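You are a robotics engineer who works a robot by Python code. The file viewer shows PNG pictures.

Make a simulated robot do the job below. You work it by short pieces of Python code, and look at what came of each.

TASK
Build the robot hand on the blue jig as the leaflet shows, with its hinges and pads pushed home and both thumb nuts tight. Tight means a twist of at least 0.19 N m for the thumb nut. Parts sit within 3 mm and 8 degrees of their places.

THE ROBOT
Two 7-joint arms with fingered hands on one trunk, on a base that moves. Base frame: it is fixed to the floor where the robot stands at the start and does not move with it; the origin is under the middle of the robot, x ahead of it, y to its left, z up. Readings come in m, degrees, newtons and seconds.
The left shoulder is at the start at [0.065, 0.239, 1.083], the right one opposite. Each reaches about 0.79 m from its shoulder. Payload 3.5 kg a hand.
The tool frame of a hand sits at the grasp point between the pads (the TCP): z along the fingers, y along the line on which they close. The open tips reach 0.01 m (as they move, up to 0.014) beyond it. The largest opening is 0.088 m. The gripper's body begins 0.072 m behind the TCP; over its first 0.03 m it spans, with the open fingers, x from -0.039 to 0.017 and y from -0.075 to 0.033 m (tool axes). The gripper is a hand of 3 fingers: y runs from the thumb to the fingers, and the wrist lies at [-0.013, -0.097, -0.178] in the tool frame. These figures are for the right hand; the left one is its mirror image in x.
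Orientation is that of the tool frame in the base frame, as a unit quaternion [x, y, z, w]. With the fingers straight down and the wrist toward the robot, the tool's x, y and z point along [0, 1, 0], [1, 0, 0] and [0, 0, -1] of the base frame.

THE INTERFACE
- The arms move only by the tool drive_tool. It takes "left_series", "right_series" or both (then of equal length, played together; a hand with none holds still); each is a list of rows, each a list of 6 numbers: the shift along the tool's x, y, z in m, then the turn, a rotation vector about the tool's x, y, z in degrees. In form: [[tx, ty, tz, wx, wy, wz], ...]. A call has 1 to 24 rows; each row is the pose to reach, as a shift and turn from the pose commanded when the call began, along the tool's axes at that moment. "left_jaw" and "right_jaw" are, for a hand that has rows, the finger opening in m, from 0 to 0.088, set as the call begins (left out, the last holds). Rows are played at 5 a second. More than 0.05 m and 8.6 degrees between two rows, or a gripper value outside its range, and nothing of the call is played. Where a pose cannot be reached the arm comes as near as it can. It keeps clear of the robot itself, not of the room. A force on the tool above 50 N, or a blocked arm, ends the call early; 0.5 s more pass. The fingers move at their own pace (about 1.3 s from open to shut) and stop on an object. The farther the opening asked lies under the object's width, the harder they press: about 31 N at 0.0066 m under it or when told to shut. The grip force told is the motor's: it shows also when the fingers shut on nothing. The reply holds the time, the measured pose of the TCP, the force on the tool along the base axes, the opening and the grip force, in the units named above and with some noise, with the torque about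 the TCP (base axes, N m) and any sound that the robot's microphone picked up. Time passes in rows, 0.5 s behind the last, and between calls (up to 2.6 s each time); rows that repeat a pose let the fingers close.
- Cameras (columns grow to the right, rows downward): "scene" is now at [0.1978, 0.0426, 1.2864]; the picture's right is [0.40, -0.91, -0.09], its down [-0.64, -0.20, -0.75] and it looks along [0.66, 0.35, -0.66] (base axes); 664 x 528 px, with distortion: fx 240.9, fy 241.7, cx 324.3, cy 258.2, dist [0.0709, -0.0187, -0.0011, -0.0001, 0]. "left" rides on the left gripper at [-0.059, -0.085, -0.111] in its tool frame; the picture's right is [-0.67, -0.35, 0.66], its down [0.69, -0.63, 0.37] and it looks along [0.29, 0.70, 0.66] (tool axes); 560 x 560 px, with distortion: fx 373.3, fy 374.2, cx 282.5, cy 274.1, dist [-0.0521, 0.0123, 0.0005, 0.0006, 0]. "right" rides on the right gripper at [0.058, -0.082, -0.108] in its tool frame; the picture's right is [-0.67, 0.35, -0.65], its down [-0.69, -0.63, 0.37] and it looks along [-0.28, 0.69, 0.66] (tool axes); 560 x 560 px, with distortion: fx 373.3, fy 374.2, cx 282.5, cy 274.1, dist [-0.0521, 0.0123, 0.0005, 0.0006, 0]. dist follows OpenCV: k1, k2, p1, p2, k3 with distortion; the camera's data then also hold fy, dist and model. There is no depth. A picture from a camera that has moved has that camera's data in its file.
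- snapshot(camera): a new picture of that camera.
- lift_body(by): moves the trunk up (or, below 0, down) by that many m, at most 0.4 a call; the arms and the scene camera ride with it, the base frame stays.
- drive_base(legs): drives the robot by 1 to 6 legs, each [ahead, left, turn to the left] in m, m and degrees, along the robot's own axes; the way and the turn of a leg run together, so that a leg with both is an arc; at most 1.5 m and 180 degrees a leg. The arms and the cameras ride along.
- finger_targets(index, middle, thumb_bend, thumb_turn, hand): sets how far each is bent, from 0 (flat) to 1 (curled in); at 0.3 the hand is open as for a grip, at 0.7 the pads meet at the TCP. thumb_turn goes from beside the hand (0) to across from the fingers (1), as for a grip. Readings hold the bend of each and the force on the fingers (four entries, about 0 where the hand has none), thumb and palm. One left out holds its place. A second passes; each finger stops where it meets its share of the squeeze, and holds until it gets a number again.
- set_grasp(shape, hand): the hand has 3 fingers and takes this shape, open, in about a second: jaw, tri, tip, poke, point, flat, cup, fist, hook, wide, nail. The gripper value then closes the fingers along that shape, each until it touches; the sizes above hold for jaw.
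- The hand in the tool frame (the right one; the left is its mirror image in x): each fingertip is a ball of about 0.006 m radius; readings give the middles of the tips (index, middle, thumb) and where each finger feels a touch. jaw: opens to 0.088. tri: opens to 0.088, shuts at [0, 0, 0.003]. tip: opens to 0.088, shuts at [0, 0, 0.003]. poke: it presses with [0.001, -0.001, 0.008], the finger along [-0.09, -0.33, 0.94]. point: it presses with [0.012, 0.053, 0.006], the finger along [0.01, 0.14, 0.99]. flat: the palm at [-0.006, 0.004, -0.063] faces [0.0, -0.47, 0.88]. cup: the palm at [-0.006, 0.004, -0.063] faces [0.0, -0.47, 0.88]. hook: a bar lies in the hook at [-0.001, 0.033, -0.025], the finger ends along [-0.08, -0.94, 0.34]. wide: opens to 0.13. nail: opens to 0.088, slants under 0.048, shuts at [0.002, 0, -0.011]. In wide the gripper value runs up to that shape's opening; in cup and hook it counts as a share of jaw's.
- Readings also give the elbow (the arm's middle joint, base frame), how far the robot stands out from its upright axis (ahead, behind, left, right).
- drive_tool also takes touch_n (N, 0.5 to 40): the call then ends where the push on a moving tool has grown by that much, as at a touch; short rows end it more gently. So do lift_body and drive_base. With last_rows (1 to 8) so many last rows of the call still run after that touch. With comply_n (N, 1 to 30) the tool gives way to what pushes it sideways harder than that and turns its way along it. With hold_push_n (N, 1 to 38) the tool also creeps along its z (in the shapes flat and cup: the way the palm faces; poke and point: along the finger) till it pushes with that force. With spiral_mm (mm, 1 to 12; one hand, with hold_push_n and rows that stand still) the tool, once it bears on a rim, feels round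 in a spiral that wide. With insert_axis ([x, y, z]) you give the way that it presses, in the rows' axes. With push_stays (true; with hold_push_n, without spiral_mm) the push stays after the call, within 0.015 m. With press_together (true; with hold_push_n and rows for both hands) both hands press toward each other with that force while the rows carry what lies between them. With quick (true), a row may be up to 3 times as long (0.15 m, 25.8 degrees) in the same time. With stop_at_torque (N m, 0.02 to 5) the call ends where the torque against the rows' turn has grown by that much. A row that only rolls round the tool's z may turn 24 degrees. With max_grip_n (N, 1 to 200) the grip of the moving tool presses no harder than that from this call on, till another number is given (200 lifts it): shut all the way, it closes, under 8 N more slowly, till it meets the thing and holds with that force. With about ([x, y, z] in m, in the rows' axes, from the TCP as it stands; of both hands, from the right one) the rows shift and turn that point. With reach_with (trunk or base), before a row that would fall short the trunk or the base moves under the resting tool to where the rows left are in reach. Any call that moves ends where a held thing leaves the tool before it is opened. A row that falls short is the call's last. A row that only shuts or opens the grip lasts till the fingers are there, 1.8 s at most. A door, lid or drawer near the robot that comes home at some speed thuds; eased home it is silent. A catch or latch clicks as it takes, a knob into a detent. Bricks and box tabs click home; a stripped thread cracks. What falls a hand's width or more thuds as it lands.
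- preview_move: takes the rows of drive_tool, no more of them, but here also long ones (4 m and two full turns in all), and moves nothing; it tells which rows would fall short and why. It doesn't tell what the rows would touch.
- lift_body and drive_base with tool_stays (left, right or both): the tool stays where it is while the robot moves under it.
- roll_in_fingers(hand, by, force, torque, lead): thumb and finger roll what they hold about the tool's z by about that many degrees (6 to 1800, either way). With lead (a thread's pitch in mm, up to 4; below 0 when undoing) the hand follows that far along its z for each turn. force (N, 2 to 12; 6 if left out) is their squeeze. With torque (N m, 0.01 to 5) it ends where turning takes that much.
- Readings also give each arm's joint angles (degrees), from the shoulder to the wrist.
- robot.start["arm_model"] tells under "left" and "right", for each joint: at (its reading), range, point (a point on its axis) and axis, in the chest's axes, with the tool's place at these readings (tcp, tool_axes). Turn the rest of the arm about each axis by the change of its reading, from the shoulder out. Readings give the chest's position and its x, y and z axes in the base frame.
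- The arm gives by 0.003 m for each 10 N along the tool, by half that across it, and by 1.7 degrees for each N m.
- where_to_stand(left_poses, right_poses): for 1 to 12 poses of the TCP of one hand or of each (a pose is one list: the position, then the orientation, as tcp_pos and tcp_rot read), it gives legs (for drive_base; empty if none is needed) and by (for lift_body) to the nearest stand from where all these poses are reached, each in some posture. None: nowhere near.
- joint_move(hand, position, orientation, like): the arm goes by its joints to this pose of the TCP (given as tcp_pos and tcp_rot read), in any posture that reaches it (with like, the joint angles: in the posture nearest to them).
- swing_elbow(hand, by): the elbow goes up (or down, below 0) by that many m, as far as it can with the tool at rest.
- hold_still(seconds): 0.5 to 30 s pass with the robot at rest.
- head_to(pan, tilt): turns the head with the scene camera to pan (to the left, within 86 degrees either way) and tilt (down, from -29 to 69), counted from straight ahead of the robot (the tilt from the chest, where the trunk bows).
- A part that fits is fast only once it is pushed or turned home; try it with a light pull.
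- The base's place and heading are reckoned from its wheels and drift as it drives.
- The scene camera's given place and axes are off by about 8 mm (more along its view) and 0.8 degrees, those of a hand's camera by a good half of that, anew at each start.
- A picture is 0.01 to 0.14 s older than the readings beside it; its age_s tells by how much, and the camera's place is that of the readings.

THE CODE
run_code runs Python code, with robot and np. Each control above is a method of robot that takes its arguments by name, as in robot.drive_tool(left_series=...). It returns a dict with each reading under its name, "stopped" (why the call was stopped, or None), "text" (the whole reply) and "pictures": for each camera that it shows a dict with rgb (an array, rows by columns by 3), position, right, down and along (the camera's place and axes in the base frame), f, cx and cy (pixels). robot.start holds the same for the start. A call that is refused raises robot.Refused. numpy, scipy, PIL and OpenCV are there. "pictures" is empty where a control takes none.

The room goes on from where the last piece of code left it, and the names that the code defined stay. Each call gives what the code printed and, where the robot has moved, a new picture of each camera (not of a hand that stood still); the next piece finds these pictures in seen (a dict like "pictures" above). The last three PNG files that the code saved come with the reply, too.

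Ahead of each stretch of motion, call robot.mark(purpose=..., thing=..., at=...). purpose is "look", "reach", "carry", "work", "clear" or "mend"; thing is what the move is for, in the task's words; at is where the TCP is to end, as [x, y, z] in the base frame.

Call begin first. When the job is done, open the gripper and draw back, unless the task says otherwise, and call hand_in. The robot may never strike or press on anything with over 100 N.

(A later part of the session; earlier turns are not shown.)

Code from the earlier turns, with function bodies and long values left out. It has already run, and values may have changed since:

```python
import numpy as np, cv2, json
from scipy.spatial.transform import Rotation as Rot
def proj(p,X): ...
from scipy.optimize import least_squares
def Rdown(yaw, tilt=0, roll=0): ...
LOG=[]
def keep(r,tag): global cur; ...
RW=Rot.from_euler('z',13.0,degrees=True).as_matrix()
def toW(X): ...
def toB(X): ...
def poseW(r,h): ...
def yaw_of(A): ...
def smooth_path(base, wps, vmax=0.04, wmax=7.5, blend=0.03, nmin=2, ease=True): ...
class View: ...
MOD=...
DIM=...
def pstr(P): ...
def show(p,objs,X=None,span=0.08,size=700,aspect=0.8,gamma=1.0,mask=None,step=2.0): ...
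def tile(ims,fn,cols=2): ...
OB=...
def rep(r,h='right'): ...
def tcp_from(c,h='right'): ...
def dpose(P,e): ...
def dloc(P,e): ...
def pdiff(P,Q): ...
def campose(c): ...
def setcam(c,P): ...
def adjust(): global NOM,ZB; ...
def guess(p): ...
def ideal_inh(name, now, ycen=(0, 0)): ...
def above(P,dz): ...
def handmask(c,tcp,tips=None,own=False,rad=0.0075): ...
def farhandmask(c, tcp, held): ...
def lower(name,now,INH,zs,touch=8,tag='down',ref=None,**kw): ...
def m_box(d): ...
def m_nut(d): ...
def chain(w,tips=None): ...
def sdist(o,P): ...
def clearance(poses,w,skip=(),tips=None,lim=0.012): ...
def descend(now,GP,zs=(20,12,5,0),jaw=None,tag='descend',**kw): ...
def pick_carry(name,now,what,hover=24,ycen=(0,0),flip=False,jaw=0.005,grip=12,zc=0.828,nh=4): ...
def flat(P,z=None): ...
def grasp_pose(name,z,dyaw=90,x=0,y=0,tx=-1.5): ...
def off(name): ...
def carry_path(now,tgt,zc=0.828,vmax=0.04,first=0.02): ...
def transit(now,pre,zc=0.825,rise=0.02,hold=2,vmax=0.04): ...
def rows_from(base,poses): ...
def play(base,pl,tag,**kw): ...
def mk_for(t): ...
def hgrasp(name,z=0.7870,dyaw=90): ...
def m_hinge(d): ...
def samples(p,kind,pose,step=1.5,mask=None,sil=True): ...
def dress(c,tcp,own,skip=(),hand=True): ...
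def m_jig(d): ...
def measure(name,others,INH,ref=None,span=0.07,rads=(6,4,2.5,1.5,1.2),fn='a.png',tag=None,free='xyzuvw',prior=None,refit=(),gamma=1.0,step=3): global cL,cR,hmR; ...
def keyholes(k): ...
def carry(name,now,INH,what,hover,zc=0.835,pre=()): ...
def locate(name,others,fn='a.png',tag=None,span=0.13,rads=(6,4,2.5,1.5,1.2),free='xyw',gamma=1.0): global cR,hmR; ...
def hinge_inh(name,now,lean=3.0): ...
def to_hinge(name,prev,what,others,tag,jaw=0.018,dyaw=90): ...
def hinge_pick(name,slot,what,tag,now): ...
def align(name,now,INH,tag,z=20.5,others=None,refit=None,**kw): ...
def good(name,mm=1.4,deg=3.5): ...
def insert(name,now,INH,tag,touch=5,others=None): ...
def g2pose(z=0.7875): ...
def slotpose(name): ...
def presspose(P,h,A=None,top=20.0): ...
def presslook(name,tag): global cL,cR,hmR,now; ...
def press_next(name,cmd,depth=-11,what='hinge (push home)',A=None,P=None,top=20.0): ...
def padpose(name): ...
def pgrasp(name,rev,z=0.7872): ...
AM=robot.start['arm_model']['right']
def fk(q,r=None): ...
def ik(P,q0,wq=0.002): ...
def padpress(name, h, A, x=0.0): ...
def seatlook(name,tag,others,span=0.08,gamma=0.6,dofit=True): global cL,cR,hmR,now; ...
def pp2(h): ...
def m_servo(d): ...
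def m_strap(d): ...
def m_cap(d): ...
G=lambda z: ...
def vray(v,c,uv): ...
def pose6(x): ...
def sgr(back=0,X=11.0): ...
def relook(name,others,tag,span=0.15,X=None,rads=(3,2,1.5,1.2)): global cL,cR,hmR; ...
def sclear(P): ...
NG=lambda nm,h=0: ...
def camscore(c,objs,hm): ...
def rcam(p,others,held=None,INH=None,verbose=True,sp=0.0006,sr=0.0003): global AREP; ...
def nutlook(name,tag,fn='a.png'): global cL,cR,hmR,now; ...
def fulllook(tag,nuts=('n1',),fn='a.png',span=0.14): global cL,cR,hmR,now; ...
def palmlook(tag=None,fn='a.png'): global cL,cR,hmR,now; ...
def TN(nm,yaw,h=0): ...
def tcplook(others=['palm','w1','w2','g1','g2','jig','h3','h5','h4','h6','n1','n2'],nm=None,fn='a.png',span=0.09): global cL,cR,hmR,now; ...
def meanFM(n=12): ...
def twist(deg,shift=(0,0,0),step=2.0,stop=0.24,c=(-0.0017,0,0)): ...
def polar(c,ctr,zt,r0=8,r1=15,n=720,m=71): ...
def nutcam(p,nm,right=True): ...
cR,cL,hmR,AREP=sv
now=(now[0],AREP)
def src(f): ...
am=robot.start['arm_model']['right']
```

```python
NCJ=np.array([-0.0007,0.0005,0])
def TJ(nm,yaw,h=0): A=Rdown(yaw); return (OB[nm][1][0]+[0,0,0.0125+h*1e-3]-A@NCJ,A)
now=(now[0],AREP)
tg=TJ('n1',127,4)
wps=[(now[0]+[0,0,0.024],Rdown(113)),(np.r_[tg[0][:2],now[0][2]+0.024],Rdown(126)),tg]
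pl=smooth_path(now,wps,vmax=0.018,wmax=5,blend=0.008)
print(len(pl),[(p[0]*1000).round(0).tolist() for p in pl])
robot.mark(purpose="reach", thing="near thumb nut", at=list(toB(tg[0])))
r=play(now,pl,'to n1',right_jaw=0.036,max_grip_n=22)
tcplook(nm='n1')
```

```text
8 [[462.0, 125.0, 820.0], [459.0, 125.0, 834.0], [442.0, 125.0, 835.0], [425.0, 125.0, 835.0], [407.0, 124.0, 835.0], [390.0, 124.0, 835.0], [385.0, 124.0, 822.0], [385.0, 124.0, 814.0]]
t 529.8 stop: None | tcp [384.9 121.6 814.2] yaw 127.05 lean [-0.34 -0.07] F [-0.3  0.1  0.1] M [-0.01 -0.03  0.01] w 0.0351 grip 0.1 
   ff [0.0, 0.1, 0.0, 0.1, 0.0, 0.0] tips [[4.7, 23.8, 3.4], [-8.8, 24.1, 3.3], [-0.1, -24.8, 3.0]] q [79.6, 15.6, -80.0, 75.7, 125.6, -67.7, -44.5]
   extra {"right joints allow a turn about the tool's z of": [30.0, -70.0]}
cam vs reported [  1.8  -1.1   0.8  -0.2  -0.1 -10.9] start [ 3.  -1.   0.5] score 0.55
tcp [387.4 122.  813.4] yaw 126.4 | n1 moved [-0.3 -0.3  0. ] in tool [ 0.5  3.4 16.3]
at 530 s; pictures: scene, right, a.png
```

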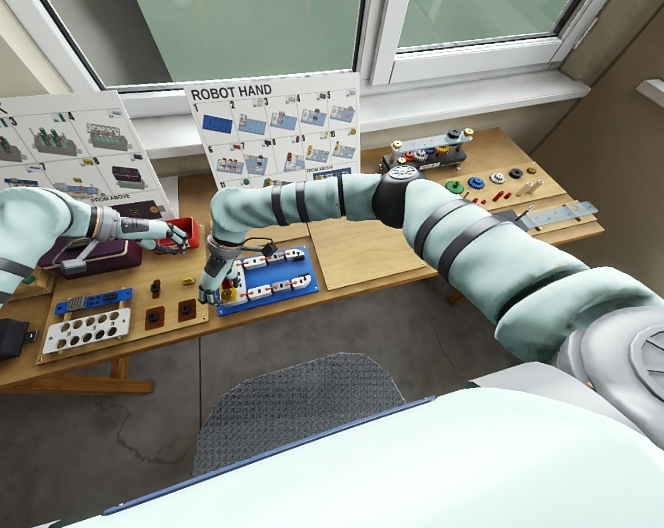

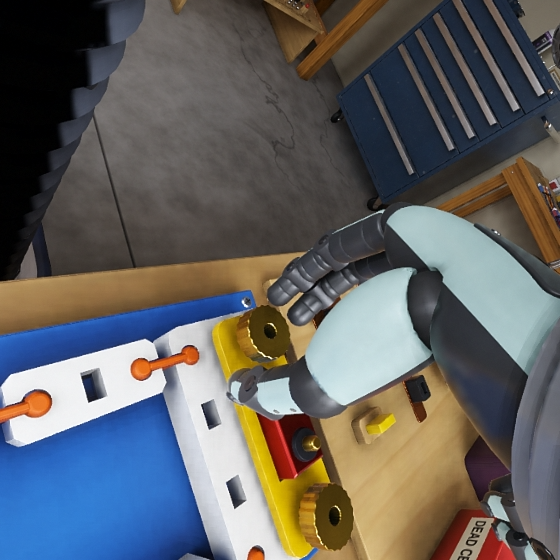

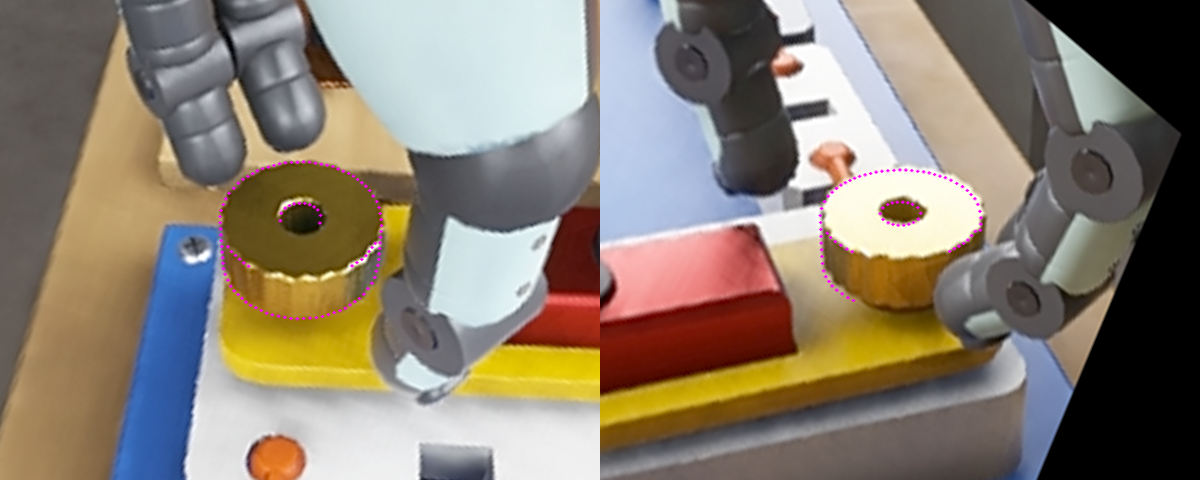

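```python
q0=np.array(cur['right_joint angles']); T,A,E=fk(q0); print((T*1000).round(1),(E*1000).round(0),toW(cur['right_elbow']))
lo,hi=np.array(AM['range']).T
def ikE(P,q0,Ez,dz=0):
    def f(q):
        T,A,E=fk(q); return np.r_[(T+[0,0,dz]-P[0])*1000,Rot.from_matrix(A@P[1].T).as_rotvec(degrees=True),(E[2]+dz-Ez)*300]
    s=least_squares(f,np.clip(q0,lo+.1,hi-.1),bounds=(lo,hi)); return s.x,np.linalg.norm(s.fun)
for nm in('n1','n2'):
  for dE in(0,-0.04,-0.08,-0.12):
    q=q0.copy(); print(nm,'dE',dE)
    for y in(127,112,97,82,67):
        q,e=ikE(TJ(nm,y),q,E[2]+dE); print('   ',y,q.round(0),round(e,2),(fk(q)[2]*1000).round(0))
```

```text
[382.2 119.1 817. ] [ 361. -216. 1059.] [ 0.3594 -0.2155  1.0586]
n1 dE 0
    127 [ 80.  14. -81.  73. 126. -66. -46.] 0.0 [ 361. -208. 1059.]
    112 [ 79.  18. -83.  82. 113. -55. -29.] 0.0 [ 362. -230. 1059.]
    97 [ 78.  21. -84.  89.  95. -48.  -4.] 0.0 [ 362. -245. 1059.]
    82 [ 78.  22. -85.  95.  75. -48.  26.] 0.0 [ 362. -251. 1059.]
    67 [ 79.  22. -87.  99.  60. -55.  55.] 0.0 [ 362. -248. 1059.]
n1 dE -0.04
    127 [ 71.  12. -69.  73. 117. -79. -40.] 0.0 [ 344. -209. 1019.]
    112 [ 71.  16. -71.  82. 106. -67. -24.] 0.0 [ 345. -233. 1019.]
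    97 [ 70.  19. -74.  89.  91. -59.  -3.] 0.0 [ 345. -249. 1019.]
    82 [ 70.  21. -76.  95.  75. -58.  22.] 0.0 [ 344. -256. 1019.]
    67 [ 70.  20. -78.  99.  61. -63.  49.] 0.0 [ 345. -255. 1019.]
n1 dE -0.08
    127 [ 62.   7. -55.  73. 108. -93. -35.] 0.0 [ 318. -199.  979.]
    112 [ 62.  12. -60.  81. 100. -80. -22.] 0.0 [ 321. -225.  979.]
    97 [ 61.  15. -63.  89.  87. -71.  -3.] 0.0 [ 321. -244.  979.]
    82 [ 61.  17. -66.  95.  73. -68.  19.] 0.0 [ 321. -253.  979.]
    67 [ 61.  18. -69.  99.  61. -71.  43.] 0.0 [ 321. -254.  979.]
n1 dE -0.12
    127 [  52.   -4.  -37.   72.   98. -113.  -31.] 0.0 [ 275. -166.  939.]
    112 [ 52.   4. -46.  81.  93. -96. -20.] 0.0 [ 285. -202.  939.]
    97 [ 52.   9. -51.  88.  83. -85.  -5.] 0.0 [ 287. -226.  939.]
    82 [ 52.  12. -56.  94.  71. -80.  14.] 0.0 [ 288. -240.  939.]
    67 [ 52.  13. -59.  99.  60. -80.  36.] 0.0 [ 288. -244.  939.]
n2 dE 0
    127 [ 82.   4. -74.  43. 136. -82. -60.] 0.0 [ 350. -155. 1059.]
    112 [ 80.  11. -78.  57. 127. -66. -46.] 0.0 [ 359. -193. 1059.]
    97 [ 79.  16. -79.  68. 113. -54. -26.] 0.0 [ 361. -218. 1059.]
    82 [ 79.  19. -81.  76.  93. -47.   1.] 0.0 [ 362. -232. 1059.]
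    67 [ 79.  19. -82.  82.  74. -48.  32.] 0.0 [ 362. -237. 1059.]
n2 dE -0.04
    127 [ 72.  -2. -46.  42. 112. -98. -52.] 0.0 [ 329. -145. 1019.]
    112 [ 71.   8. -60.  57. 112. -79. -39.] 0.0 [ 341. -189. 1019.]
    97 [ 71.  13. -65.  68. 102. -66. -22.] 0.0 [ 344. -217. 1019.]
    82 [ 70.  16. -68.  76.  87. -59.   1.] 0.0 [ 345. -233. 1019.]
    67 [ 70.  17. -71.  82.  72. -58.  28.] 0.0 [ 345. -239. 1019.]
n2 dE -0.08
    127 [  62.  -16.   -6.   46.   77. -119.  -50.] 2.29 [ 285. -104.  983.]
    112 [  58.  -23.    8.   52.   62. -120.  -42.] 2.75 [262. -84. 973.]
    97 [  55.  -23.    4.   57.   59. -116.  -30.] 8.08 [252. -87. 961.]
    82 [  51.  -23.   -1.   63.   53. -111.  -17.] 12.72 [240. -89. 948.]
    67 [  47.  -23.   -7.   69.   45. -107.   -2.] 16.35 [228. -91. 938.]
n2 dE -0.12
    127 [  56.  -16.   -9.   56.   77. -117.  -49.] 9.43 [ 270. -114.  959.]
    112 [  53.  -15.  -10.   61.   73. -112.  -38.] 4.22 [ 262. -119.  948.]
    97 [  48.  -21.   -3.   66.   59. -111.  -29.] 0.0 [ 237. -100.  939.]
    82 [  44.  -23.   -5.   72.   50. -107.  -19.] 3.7 [219. -95. 929.]
    67 [  40.  -23.  -10.   76.   42. -102.   -5.] 6.91 [206. -96. 920.]
at 530 s; pictures: none, as the robot has not moved
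```

```python
robot.mark(purpose="reach", thing="near thumb nut", at=list(toB(TJ('n1',127)[0])))
r=keep(robot.swing_elbow(hand='right',by=-0.05),'elbow'); rep(r); print(toW(cur['right_elbow']))
tcplook(nm='n1')
```

```text
t 530.6 stop: None | tcp [384.8 121.1 814.2] yaw 127.05 lean [-0.45 -0.1 ] F [ 0.7 -1.  -0.4] M [ 0.02  0.01 -0.01] w 0.035 grip 0.0 
   ff [0.1, 0.1, 0.0, 0.0, 0.1, 0.0] tips [[4.7, 23.8, 3.4], [-8.8, 24.1, 3.3], [-0.1, -24.8, 3.0]] q [69.8, 12.5, -66.3, 75.2, 116.0, -81.4, -37.9]
[ 0.3405 -0.2145  1.0137]
cam vs reported [  1.8  -1.2   0.8  -0.1   0.1 -10.5] start [ 3.  -1.   0.5] score 0.55
tcp [387.2 121.5 813.5] yaw 126.5 | n1 moved [-0.3 -0.3  0. ] in tool [ 0.   3.7 16.5]
at 531 s; pictures: scene, a.png
```

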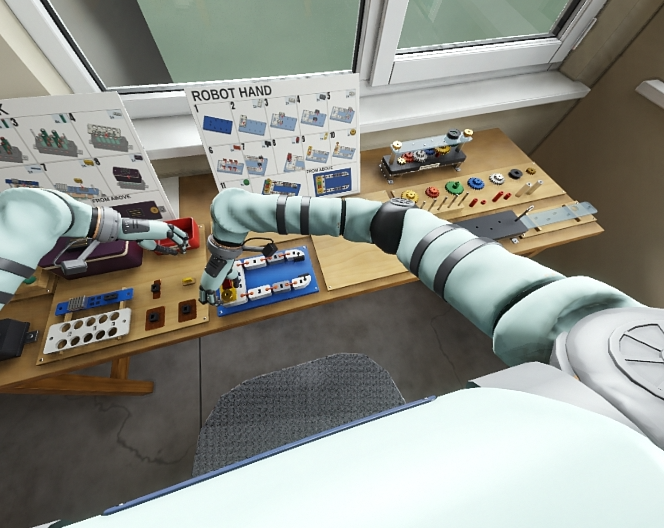

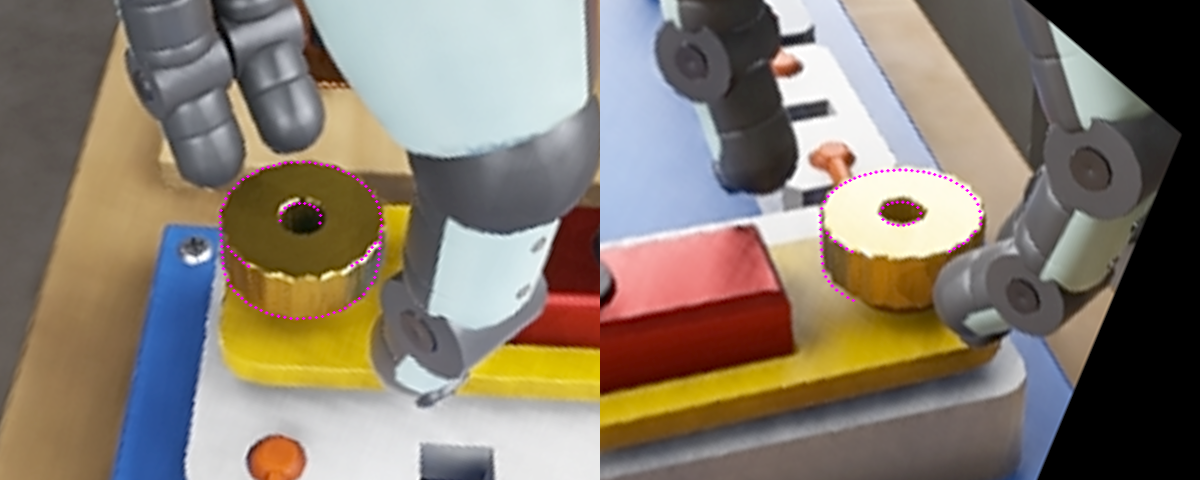

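```python
d=[0.0005,0.0034,0.0040]
r=keep(robot.drive_tool(right_series=[[d[0],d[1],d[2]*0.6,0,0,0],d+[0,0,0]],right_jaw=0.027),'centre n1'); rep(r)
tcplook(nm='n1')
```

```text
t 531.5 stop: None | tcp [382.3 123.3 811.1] yaw 127.05 lean [-0.34 -0.07] F [0.4 0.2 1.1] M [-0.01 -0.01  0.  ] w 0.026 grip 0.0 
   ff [0.1, 0.0, 0.0, 0.0, 0.0, 0.0] tips [[4.8, 17.8, 3.5], [-9.1, 19.8, 3.6], [-0.3, -18.4, 1.7]] q [69.7, 11.8, -66.6, 74.8, 115.4, -80.9, -38.0]
   extra {"right joints allow a turn about the tool's z of": [140.0, -60.0]}
cam vs reported [ 1.2 -0.2  0.8 -1.  -7.9 -8.6] start [3.  0.  0.5] score 0.63
tcp [385.1 125.2 810. ] yaw 126.5 | n1 moved [-0.3 -0.1  0. ] in tool [ 0.5 -0.4 12.9]
at 531 s; pictures: scene, right, a.png
```

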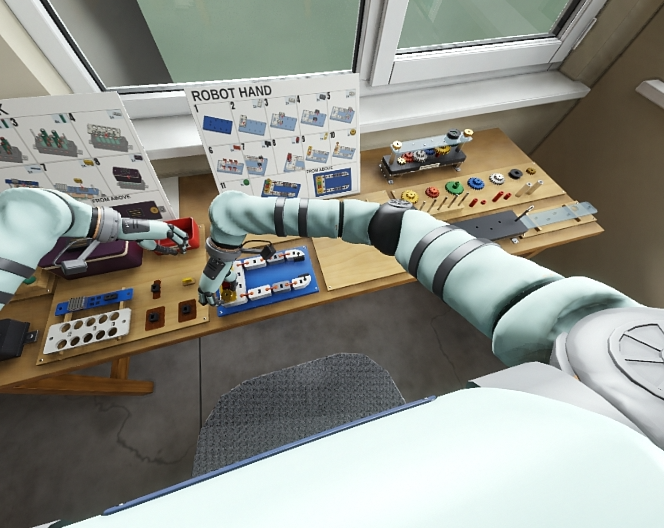

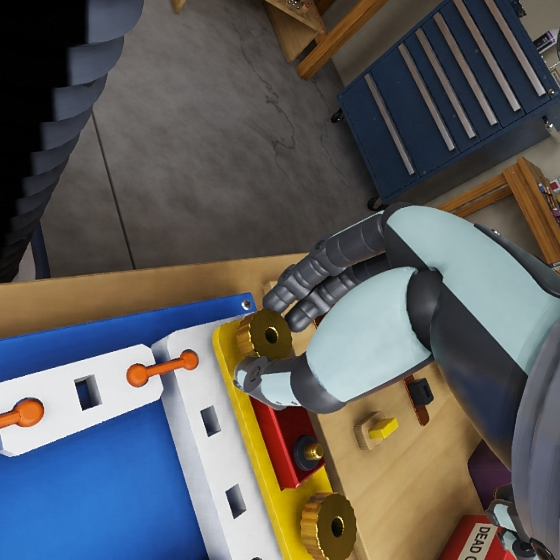

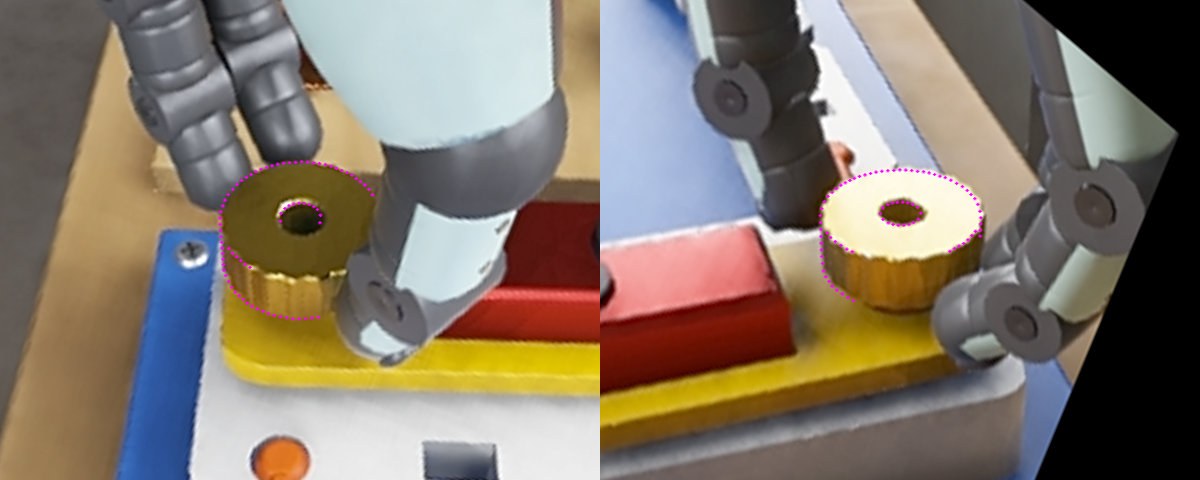

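```python
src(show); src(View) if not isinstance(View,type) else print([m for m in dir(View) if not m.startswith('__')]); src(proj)
def tipshow(fn='a.png',X=None,half=55,sc=7):
    ims=[]
    tp=[tcp_from(cR)[0]+tcp_from(cR)[1]@np.array(t) for t in cur['right_fingertips']]
    for c in (cR,cL):
        u=proj(c,np.array([np.mean(tp,0) if X is None else X]))[0]; x0,y0=int(u[0]-half),int(u[1]-half)
        im=cv2.warpAffine(c['rgb'],np.array([[sc,0,-x0*sc+(sc-1)/2],[0,sc,-y0*sc+(sc-1)/2]],float),(2*half*sc,2*half*sc),flags=cv2.INTER_CUBIC)
        im=(255*(im/255.)**0.7).astype(np.uint8)
        for t,col in zip(tp,[(255,0,0),(0,255,0),(0,128,255)]):
            uv=proj(c,np.array([t,t+[0,0,0.001]])); p=((uv[0]-[x0,y0])*sc+(sc-1)/2)
            rad=np.max([np.linalg.norm(proj(c,np.array([t+e]))[0]-uv[0]) for e in np.eye(3)*0.006])*sc
            cv2.circle(im,tuple(int(v) for v in p),3,col,-1); cv2.circle(im,tuple(int(v) for v in p),int(rad),col,1)
        ims.append(im)
    tile(ims,fn); print([(t*1000).round(1) for t in tp])
tipshow()
```

```text
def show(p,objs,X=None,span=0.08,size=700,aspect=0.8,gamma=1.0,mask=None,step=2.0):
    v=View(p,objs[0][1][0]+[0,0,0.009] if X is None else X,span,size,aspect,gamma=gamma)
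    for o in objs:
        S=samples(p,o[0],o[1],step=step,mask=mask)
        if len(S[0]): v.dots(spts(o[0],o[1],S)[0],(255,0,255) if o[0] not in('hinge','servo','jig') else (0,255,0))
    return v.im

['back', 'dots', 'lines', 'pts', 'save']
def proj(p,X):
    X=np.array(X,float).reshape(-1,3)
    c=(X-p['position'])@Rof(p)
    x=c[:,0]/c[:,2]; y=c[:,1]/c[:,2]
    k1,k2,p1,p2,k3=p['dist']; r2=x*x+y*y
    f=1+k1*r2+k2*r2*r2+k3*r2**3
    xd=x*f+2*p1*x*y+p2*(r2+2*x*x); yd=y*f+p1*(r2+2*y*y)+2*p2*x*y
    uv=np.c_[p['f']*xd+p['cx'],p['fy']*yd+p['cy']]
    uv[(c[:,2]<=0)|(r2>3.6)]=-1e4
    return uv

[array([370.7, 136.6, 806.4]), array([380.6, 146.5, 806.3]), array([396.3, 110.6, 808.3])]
at 531 s; pictures: a.png
```

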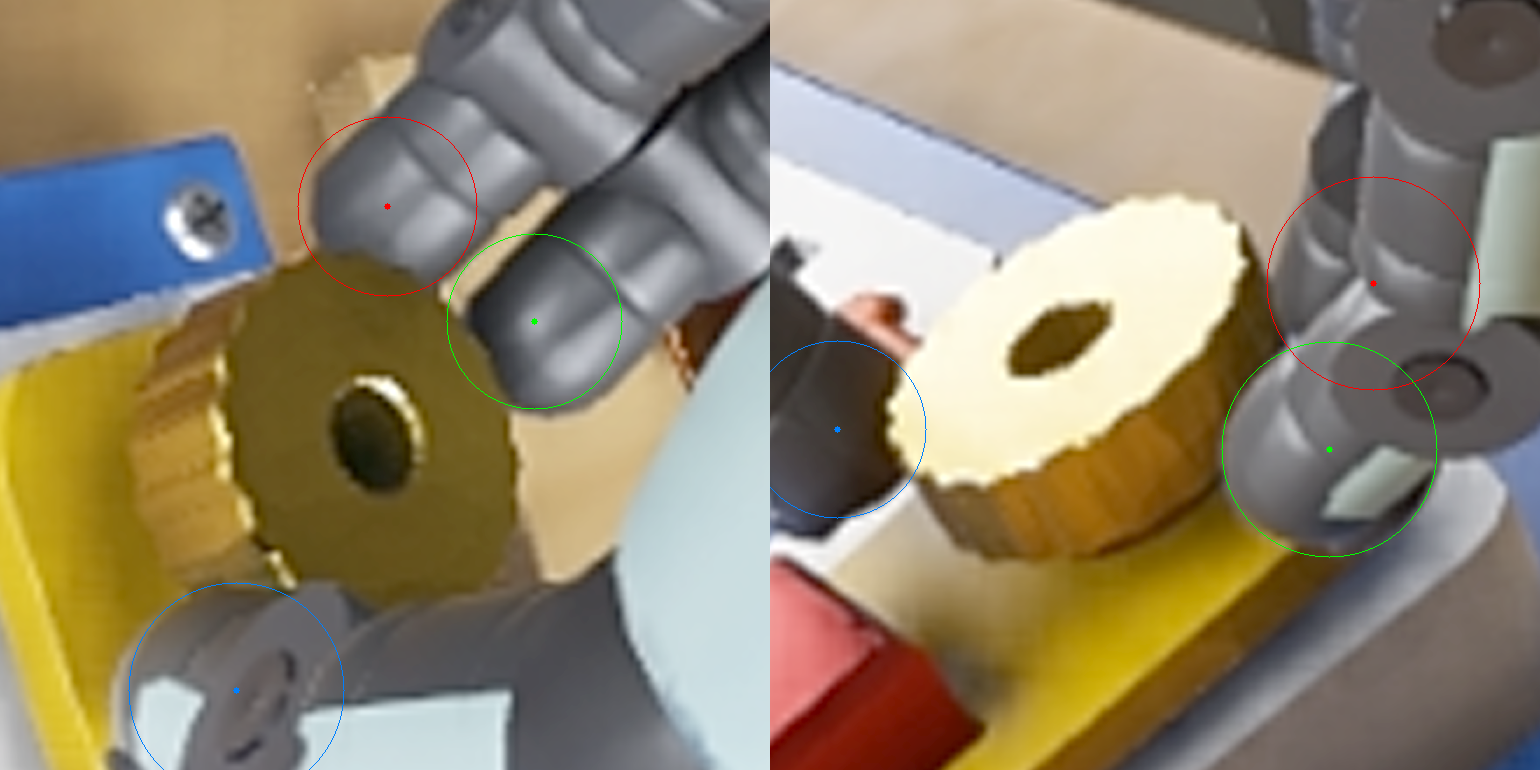

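```python
def circ(r):
    t=np.array(r['right_fingertips'])[:,:2]*1000
    M=np.c_[2*t,np.ones(3)]; s=np.linalg.solve(M,(t**2).sum(1)); c=s[:2]; R=np.sqrt(s[2]+c@c)
    a=[np.degrees(np.arctan2(t[i,0]-c[0],abs(t[i,1]-c[1]))) for i in range(3)]
    A=poseW(r,'right')[1]; F=A.T@(np.array(r['right_wrist_force'])@RW); Mt=A.T@(np.array(r['right_wrist_torque'])@RW)
    print('   circle',c.round(1),'R %.1f'%R,'angles',np.round(a),'Ftool',F.round(1),'Mtool',Mt.round(2),'bend',r['right_bend'])
robot.mark(purpose="work", thing="near thumb nut", at=list(toB(TJ('n1',70)[0])))
d=[0.0007,-0.0004,0.0008,0,0,0]
r=keep(robot.drive_tool(right_series=[d,d],right_jaw=0.0,max_grip_n=22),'grip n1'); rep(r); circ(r)
tcplook(nm='n1'); tipshow('b.png')
pR0=cR; pL0=cL
```

```text
t 532.4 stop: None | tcp [382.3 123.  810.9] yaw 127.05 lean [-0.34 -0.07] F [-0.2  0.4 -0.3] M [0.02 0.01 0.03] w 0.0148 grip 15.4 
   ff [3.3, 1.5, 0.0, 0.0, 4.5, 0.0] tips [[5.0, 14.1, 4.8], [-9.1, 11.0, 4.1], [0.6, -16.8, 2.6]] q [69.6, 11.9, -66.6, 74.8, 115.4, -80.9, -38.1]
   extra {'right_touch': [[0.0038, 0.0101, 0.0039], [-0.0077, 0.0076, 0.0037], [0.0005, -0.0133, 0.0036]], "right joints allow a turn about the tool's z of": [140.0, -60.0]}
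   circle [ 0.9 -1.1] R 15.7 angles [ 15. -40.  -1.] Ftool [-0.   0.4  0.3] Mtool [-0.03 -0.   -0.03] bend [0.62, 0.64, 0.61, 1.0]
Traceback (most recent call last):
  File "code207", line 10, in <module>
    tcplook(nm='n1'); tipshow('b.png')
    ~~~~~~~^^^^^^^^^
  File "code186", line 14, in tcplook
    cR,hmR=rcam(pR,others); cL=leftcam(pL,False); now=tcp_from(cR); s='tcp %s yaw %.1f'%((now[0]*1000).round(1),yaw_of(now[1]))
           ~~~~^^^^^^^^^^^
  File "code166", line 12, in rcam
    hm=handmask(c,tcp_from(c),own=True); objs=[OB[k] for k in others]
  File "code48", line 13, in handmask
    uv=np.vstack([circ(c,A@a+T,ra,12),circ(c,A@b+T,rb,12)]); uv=uv[uv[:,0]>-5e3]
                  ~~~~^^^^^^^^^^^^^^^
TypeError: circ() takes 1 positional argument but 4 were given
at 532 s; pictures: scene, right
```

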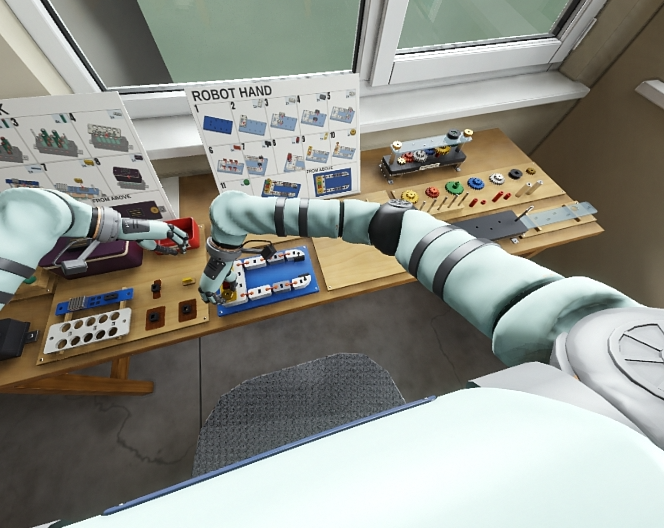

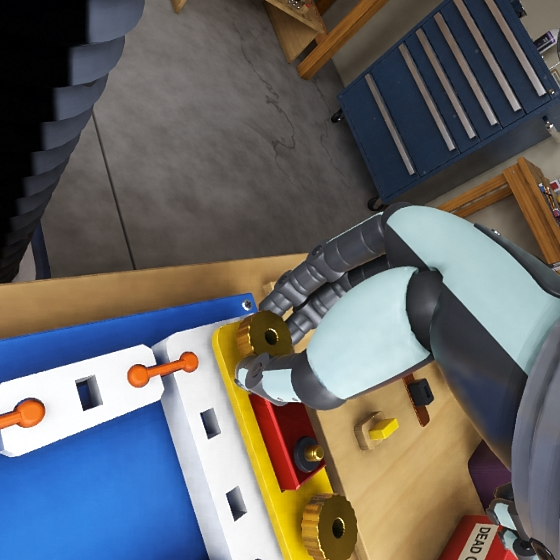

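```python
gripinfo=circ
def circ(p,X,rad,n=24):
    d=X-p['position']; d/=np.linalg.norm(d); a=np.cross(d,[0,0,1.]); a/=np.linalg.norm(a); b=np.cross(d,a)
    th=np.linspace(0,2*np.pi,n,endpoint=False); return proj(p,X+rad*(np.cos(th)[:,None]*a+np.sin(th)[:,None]*b))
tcplook(nm='n1'); tipshow('b.png')
pR0=cR; pL0=cL
```

```text
cam vs reported [ 3.9 -0.2  1.8 -0.  11.3 -4.8] start [3.  0.  0.5] score 0.50
tcp [385. 125. 811.] yaw 126.8 | n1 moved [0.  0.2 0. ] in tool [-0.3 -0.4 14. ]
[array([372.4, 133.3, 806.4]), array([385.6, 139.3, 806.9]), array([394.5, 111.2, 808.3])]
at 532 s; pictures: a.png, b.png
```

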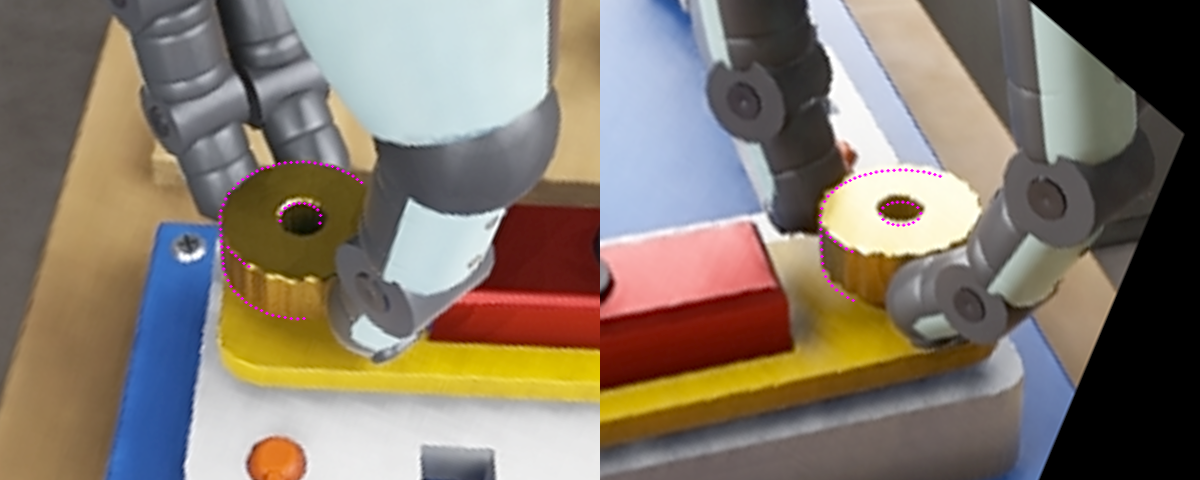

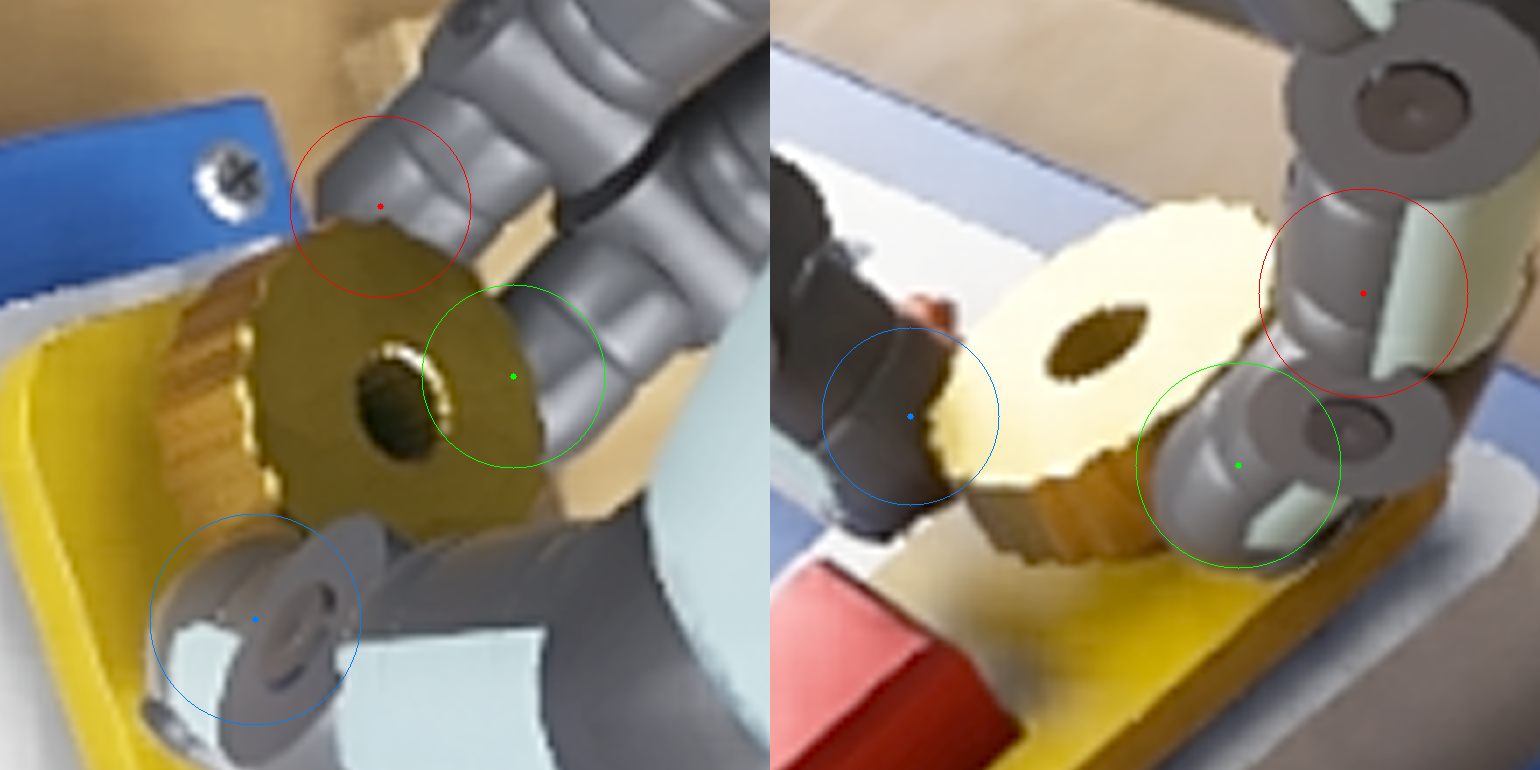

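```python
r=twist(20,step=4,stop=0.22,c=(0,0,0)); gripinfo(r)
tcplook(nm='n1'); tipshow('b.png')
```

```text
t 533.9 stop: None | tcp [381.8 124.6 809.6] yaw 107.27 lean [-0.13  0.45] F [ 2.5 -1.5  1.9] M [-0.04 -0.    0.08] w 0.0133 grip 21.7 
   ff [15.5, 6.3, 0.0, 0.0, 22.1, 0.1] tips [[2.9, 13.0, 3.7], [-10.2, 11.3, 2.8], [-1.6, -15.6, 2.2]] q [66.9, 17.0, -68.3, 86.1, 98.8, -67.6, -16.7]
   extra {'right_touch': [[0.0017, 0.0116, 0.0028], [-0.0079, 0.0075, 0.0032], [-0.0011, -0.0126, 0.0021]], "right joints allow a turn about the tool's z of": [120.0, -80.0]}
   circle [-2.  -0.9] R 14.7 angles [ 19. -34.   1.] Ftool [-2.  -2.2 -1.9] Mtool [ 0.04  0.01 -0.08] bend [0.63, 0.66, 0.62, 1.0]
cam vs reported [ 2.6  0.5  0.4 -1.8 -2.3 -5.7] start [3.  0.  0.5] score 0.55
tcp [384.  125.1 809.2] yaw 106.9 | n1 moved [-0.2 -0.   0. ] in tool [-0.8 -0.8 12.1]
[array([377.4, 136.7, 805.6]), array([390.5, 138.9, 806.5]), array([390. , 110.6, 806.9])]
at 534 s; pictures: scene, right, a.png, b.png
```

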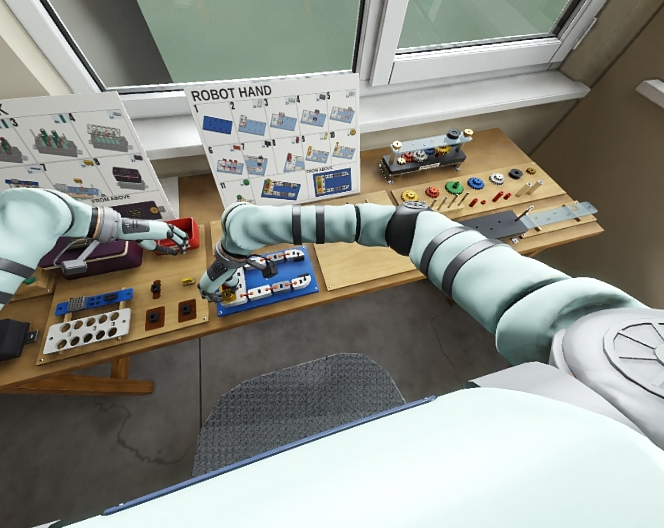

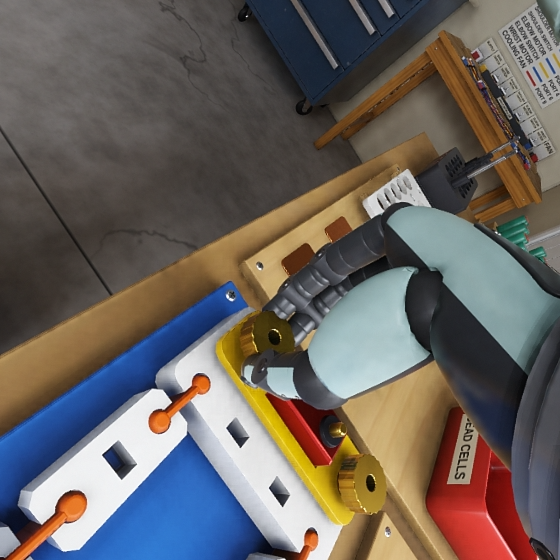

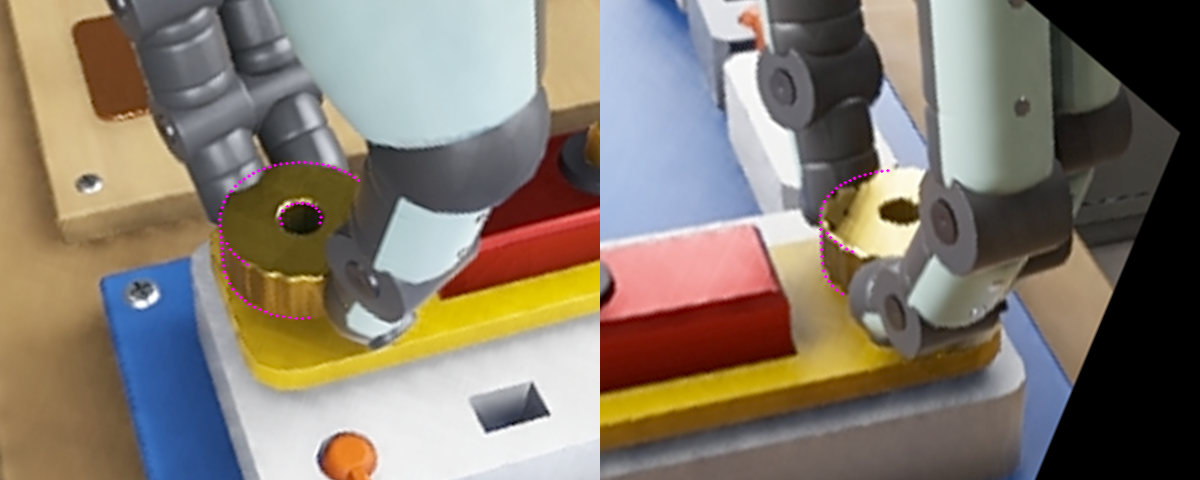

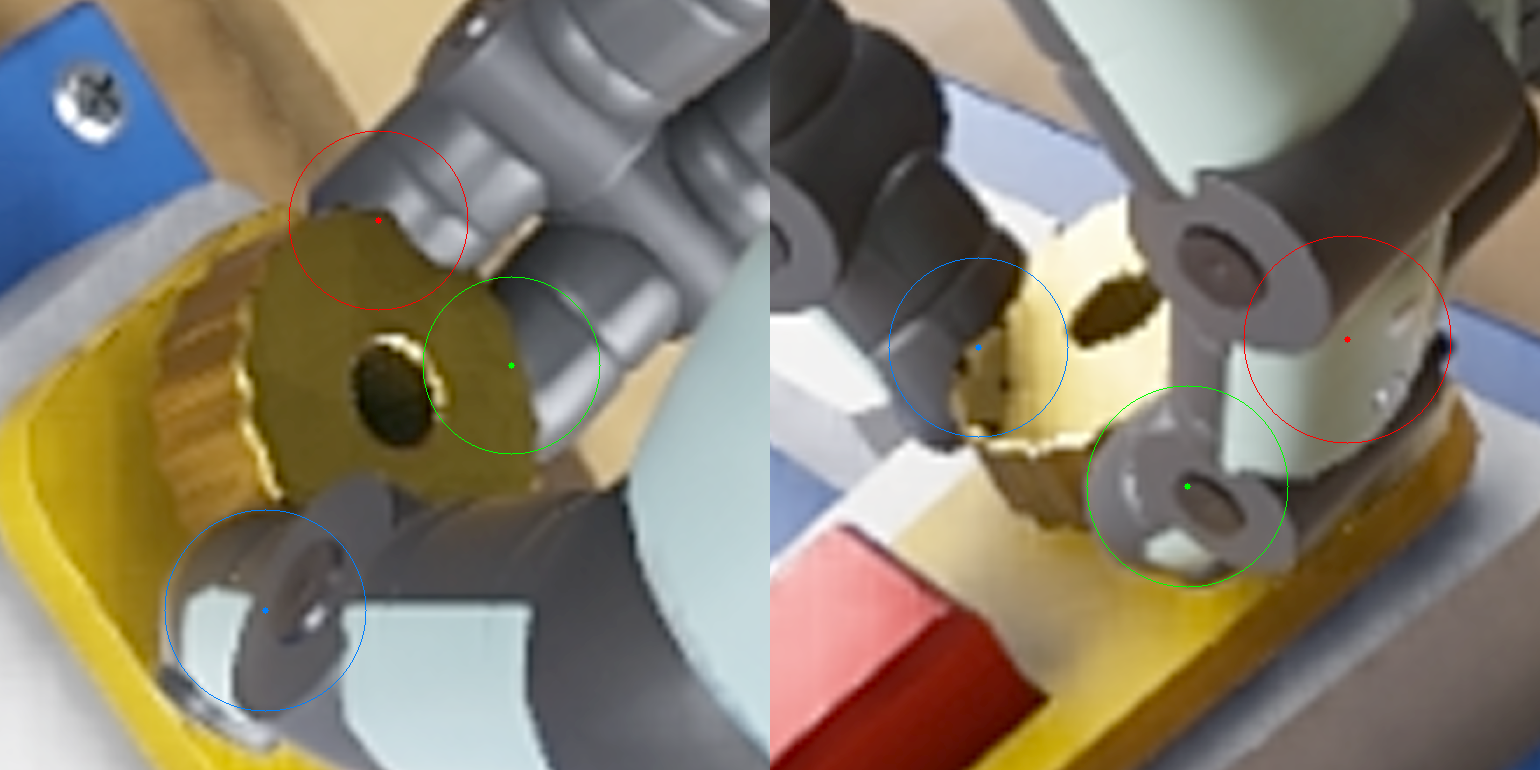

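```python
r=twist(16,step=4,stop=0.17,c=(0,0,0)); gripinfo(r)
tcplook(nm='n1'); tipshow('b.png')
```

```text
t 535.2 stop: None | tcp [381.9 124.8 809.8] yaw 90.89 lean [-0.19  0.37] F [ 3.9 -1.5  0.2] M [-0.06  0.02  0.01] w 0.0127 grip 22.4 
   ff [15.4, 7.3, 0.1, 0.0, 21.3, 0.1] tips [[1.8, 13.0, 3.2], [-10.2, 11.3, 2.8], [-1.0, -14.7, 2.5]] q [65.5, 19.3, -69.9, 93.5, 82.3, -62.9, 7.4]
   extra {'right_touch': [[0.0015, 0.0104, 0.0029], [-0.0078, 0.0082, 0.0027], [0.0001, -0.0125, 0.0026]], "right joints allow a turn about the tool's z of": [100.0, -100.0]}
   circle [-2.4 -0.6] R 14.2 angles [ 17. -33.   6.] Ftool [-3.8 -1.6 -0.2] Mtool [ 0.06  0.02 -0.01] bend [0.63, 0.66, 0.62, 1.0]
cam vs reported [ 1.9  0.9 -0.1 -1.5  0.8 -4.2] start [2.  0.  0.5] score 0.59
tcp [384.3 125.6 809.1] yaw 90.6 | n1 moved [-0.2 -0.2  0. ] in tool [-0.7 -1.1 12. ]
[array([382.4, 138.6, 805.9]), array([394.4, 137. , 806.3]), array([385.4, 110.9, 806.5])]
at 535 s; pictures: scene, right, a.png, b.png
```

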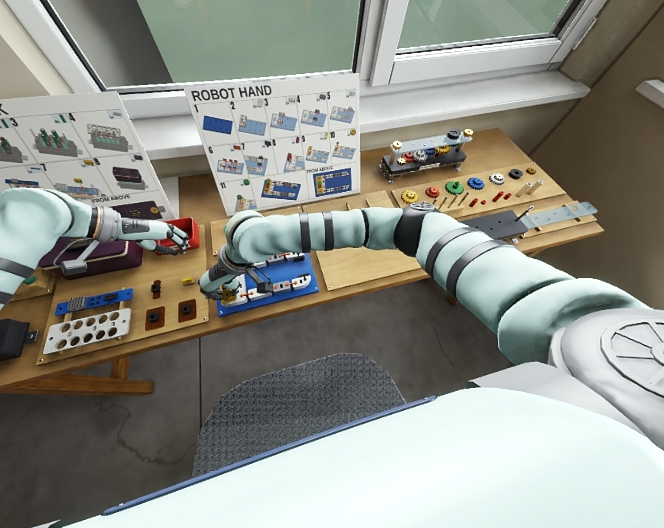

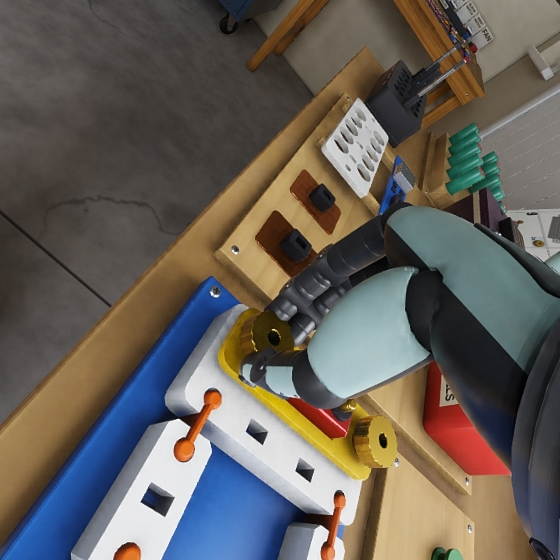

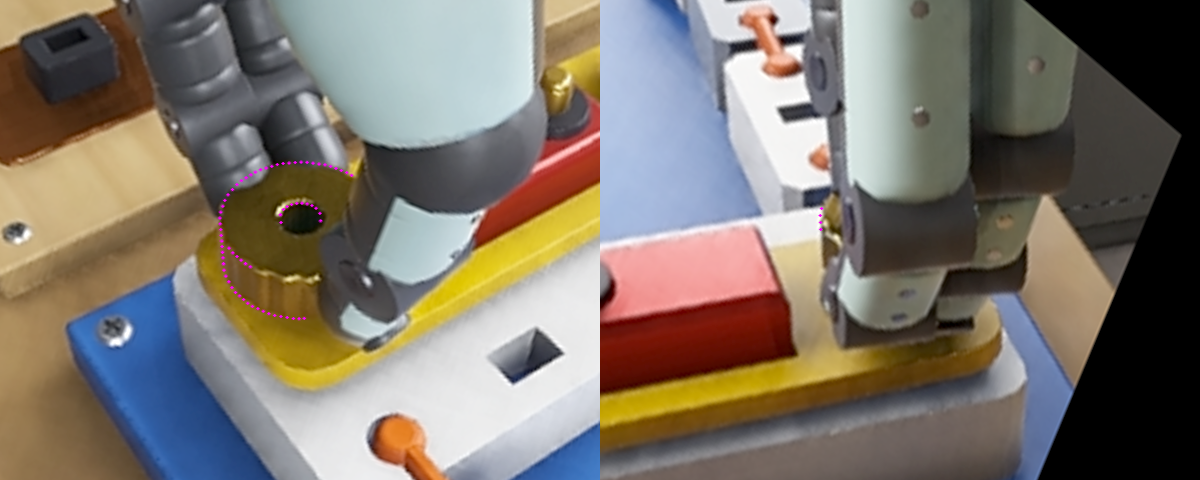

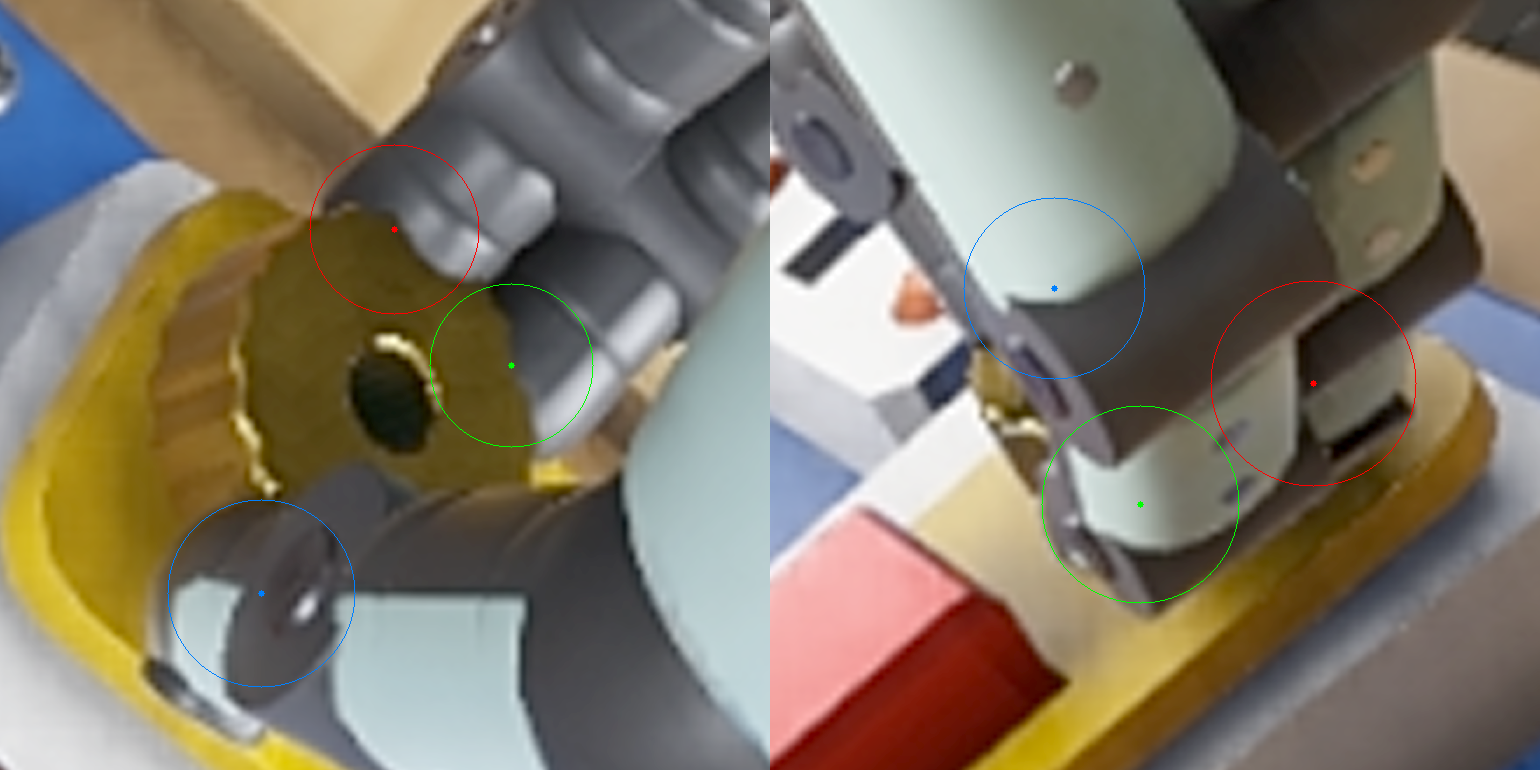

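```python
r=twist(21,step=5.3,stop=0.2,c=(0,0,0),shift=(0.4,-0.5,0)); gripinfo(r)
tcplook(nm='n1'); tipshow('b.png')
```

```text
t 536.4 stop: None | tcp [381.8 124.2 809.6] yaw 69.78 lean [0.1  0.33] F [ 0.3 -0.2  2. ] M [ 0.04 -0.01  0.07] w 0.0122 grip 21.5 
   ff [14.9, 7.0, 0.0, 0.0, 20.2, 0.1] tips [[4.5, 14.6, 4.5], [-9.9, 11.7, 2.3], [-2.9, -14.4, 1.8]] q [61.7, 18.8, -69.6, 100.2, 62.5, -69.5, 40.0]
   extra {'right_touch': [[0.0026, 0.0107, 0.0037], [-0.0083, 0.0091, 0.0028], [-0.0016, -0.0108, 0.002]], "right joints allow a turn about the tool's z of": [80.0, -120.0]}
   circle [-0.1  0.3] R 15.0 angles [ 18. -41. -11.] Ftool [-0.3 -0.  -2. ] Mtool [-0.04  0.01 -0.07] bend [0.63, 0.65, 0.62, 1.0]
cam vs reported [ 3.6 -0.3 -0.3  1.8  4.1  4. ] start [2.  0.  0.5] score 0.65
tcp [384.3 125.2 809.2] yaw 70.0 | n1 moved [-0.2  0.   0. ] in tool [-0.9 -0.2 12.1]
[array([385. , 140.5, 804.8]), array([397.6, 132.8, 807. ]), array([382.1, 110.7, 807.3])]
at 536 s; pictures: scene, right, a.png, b.png
```

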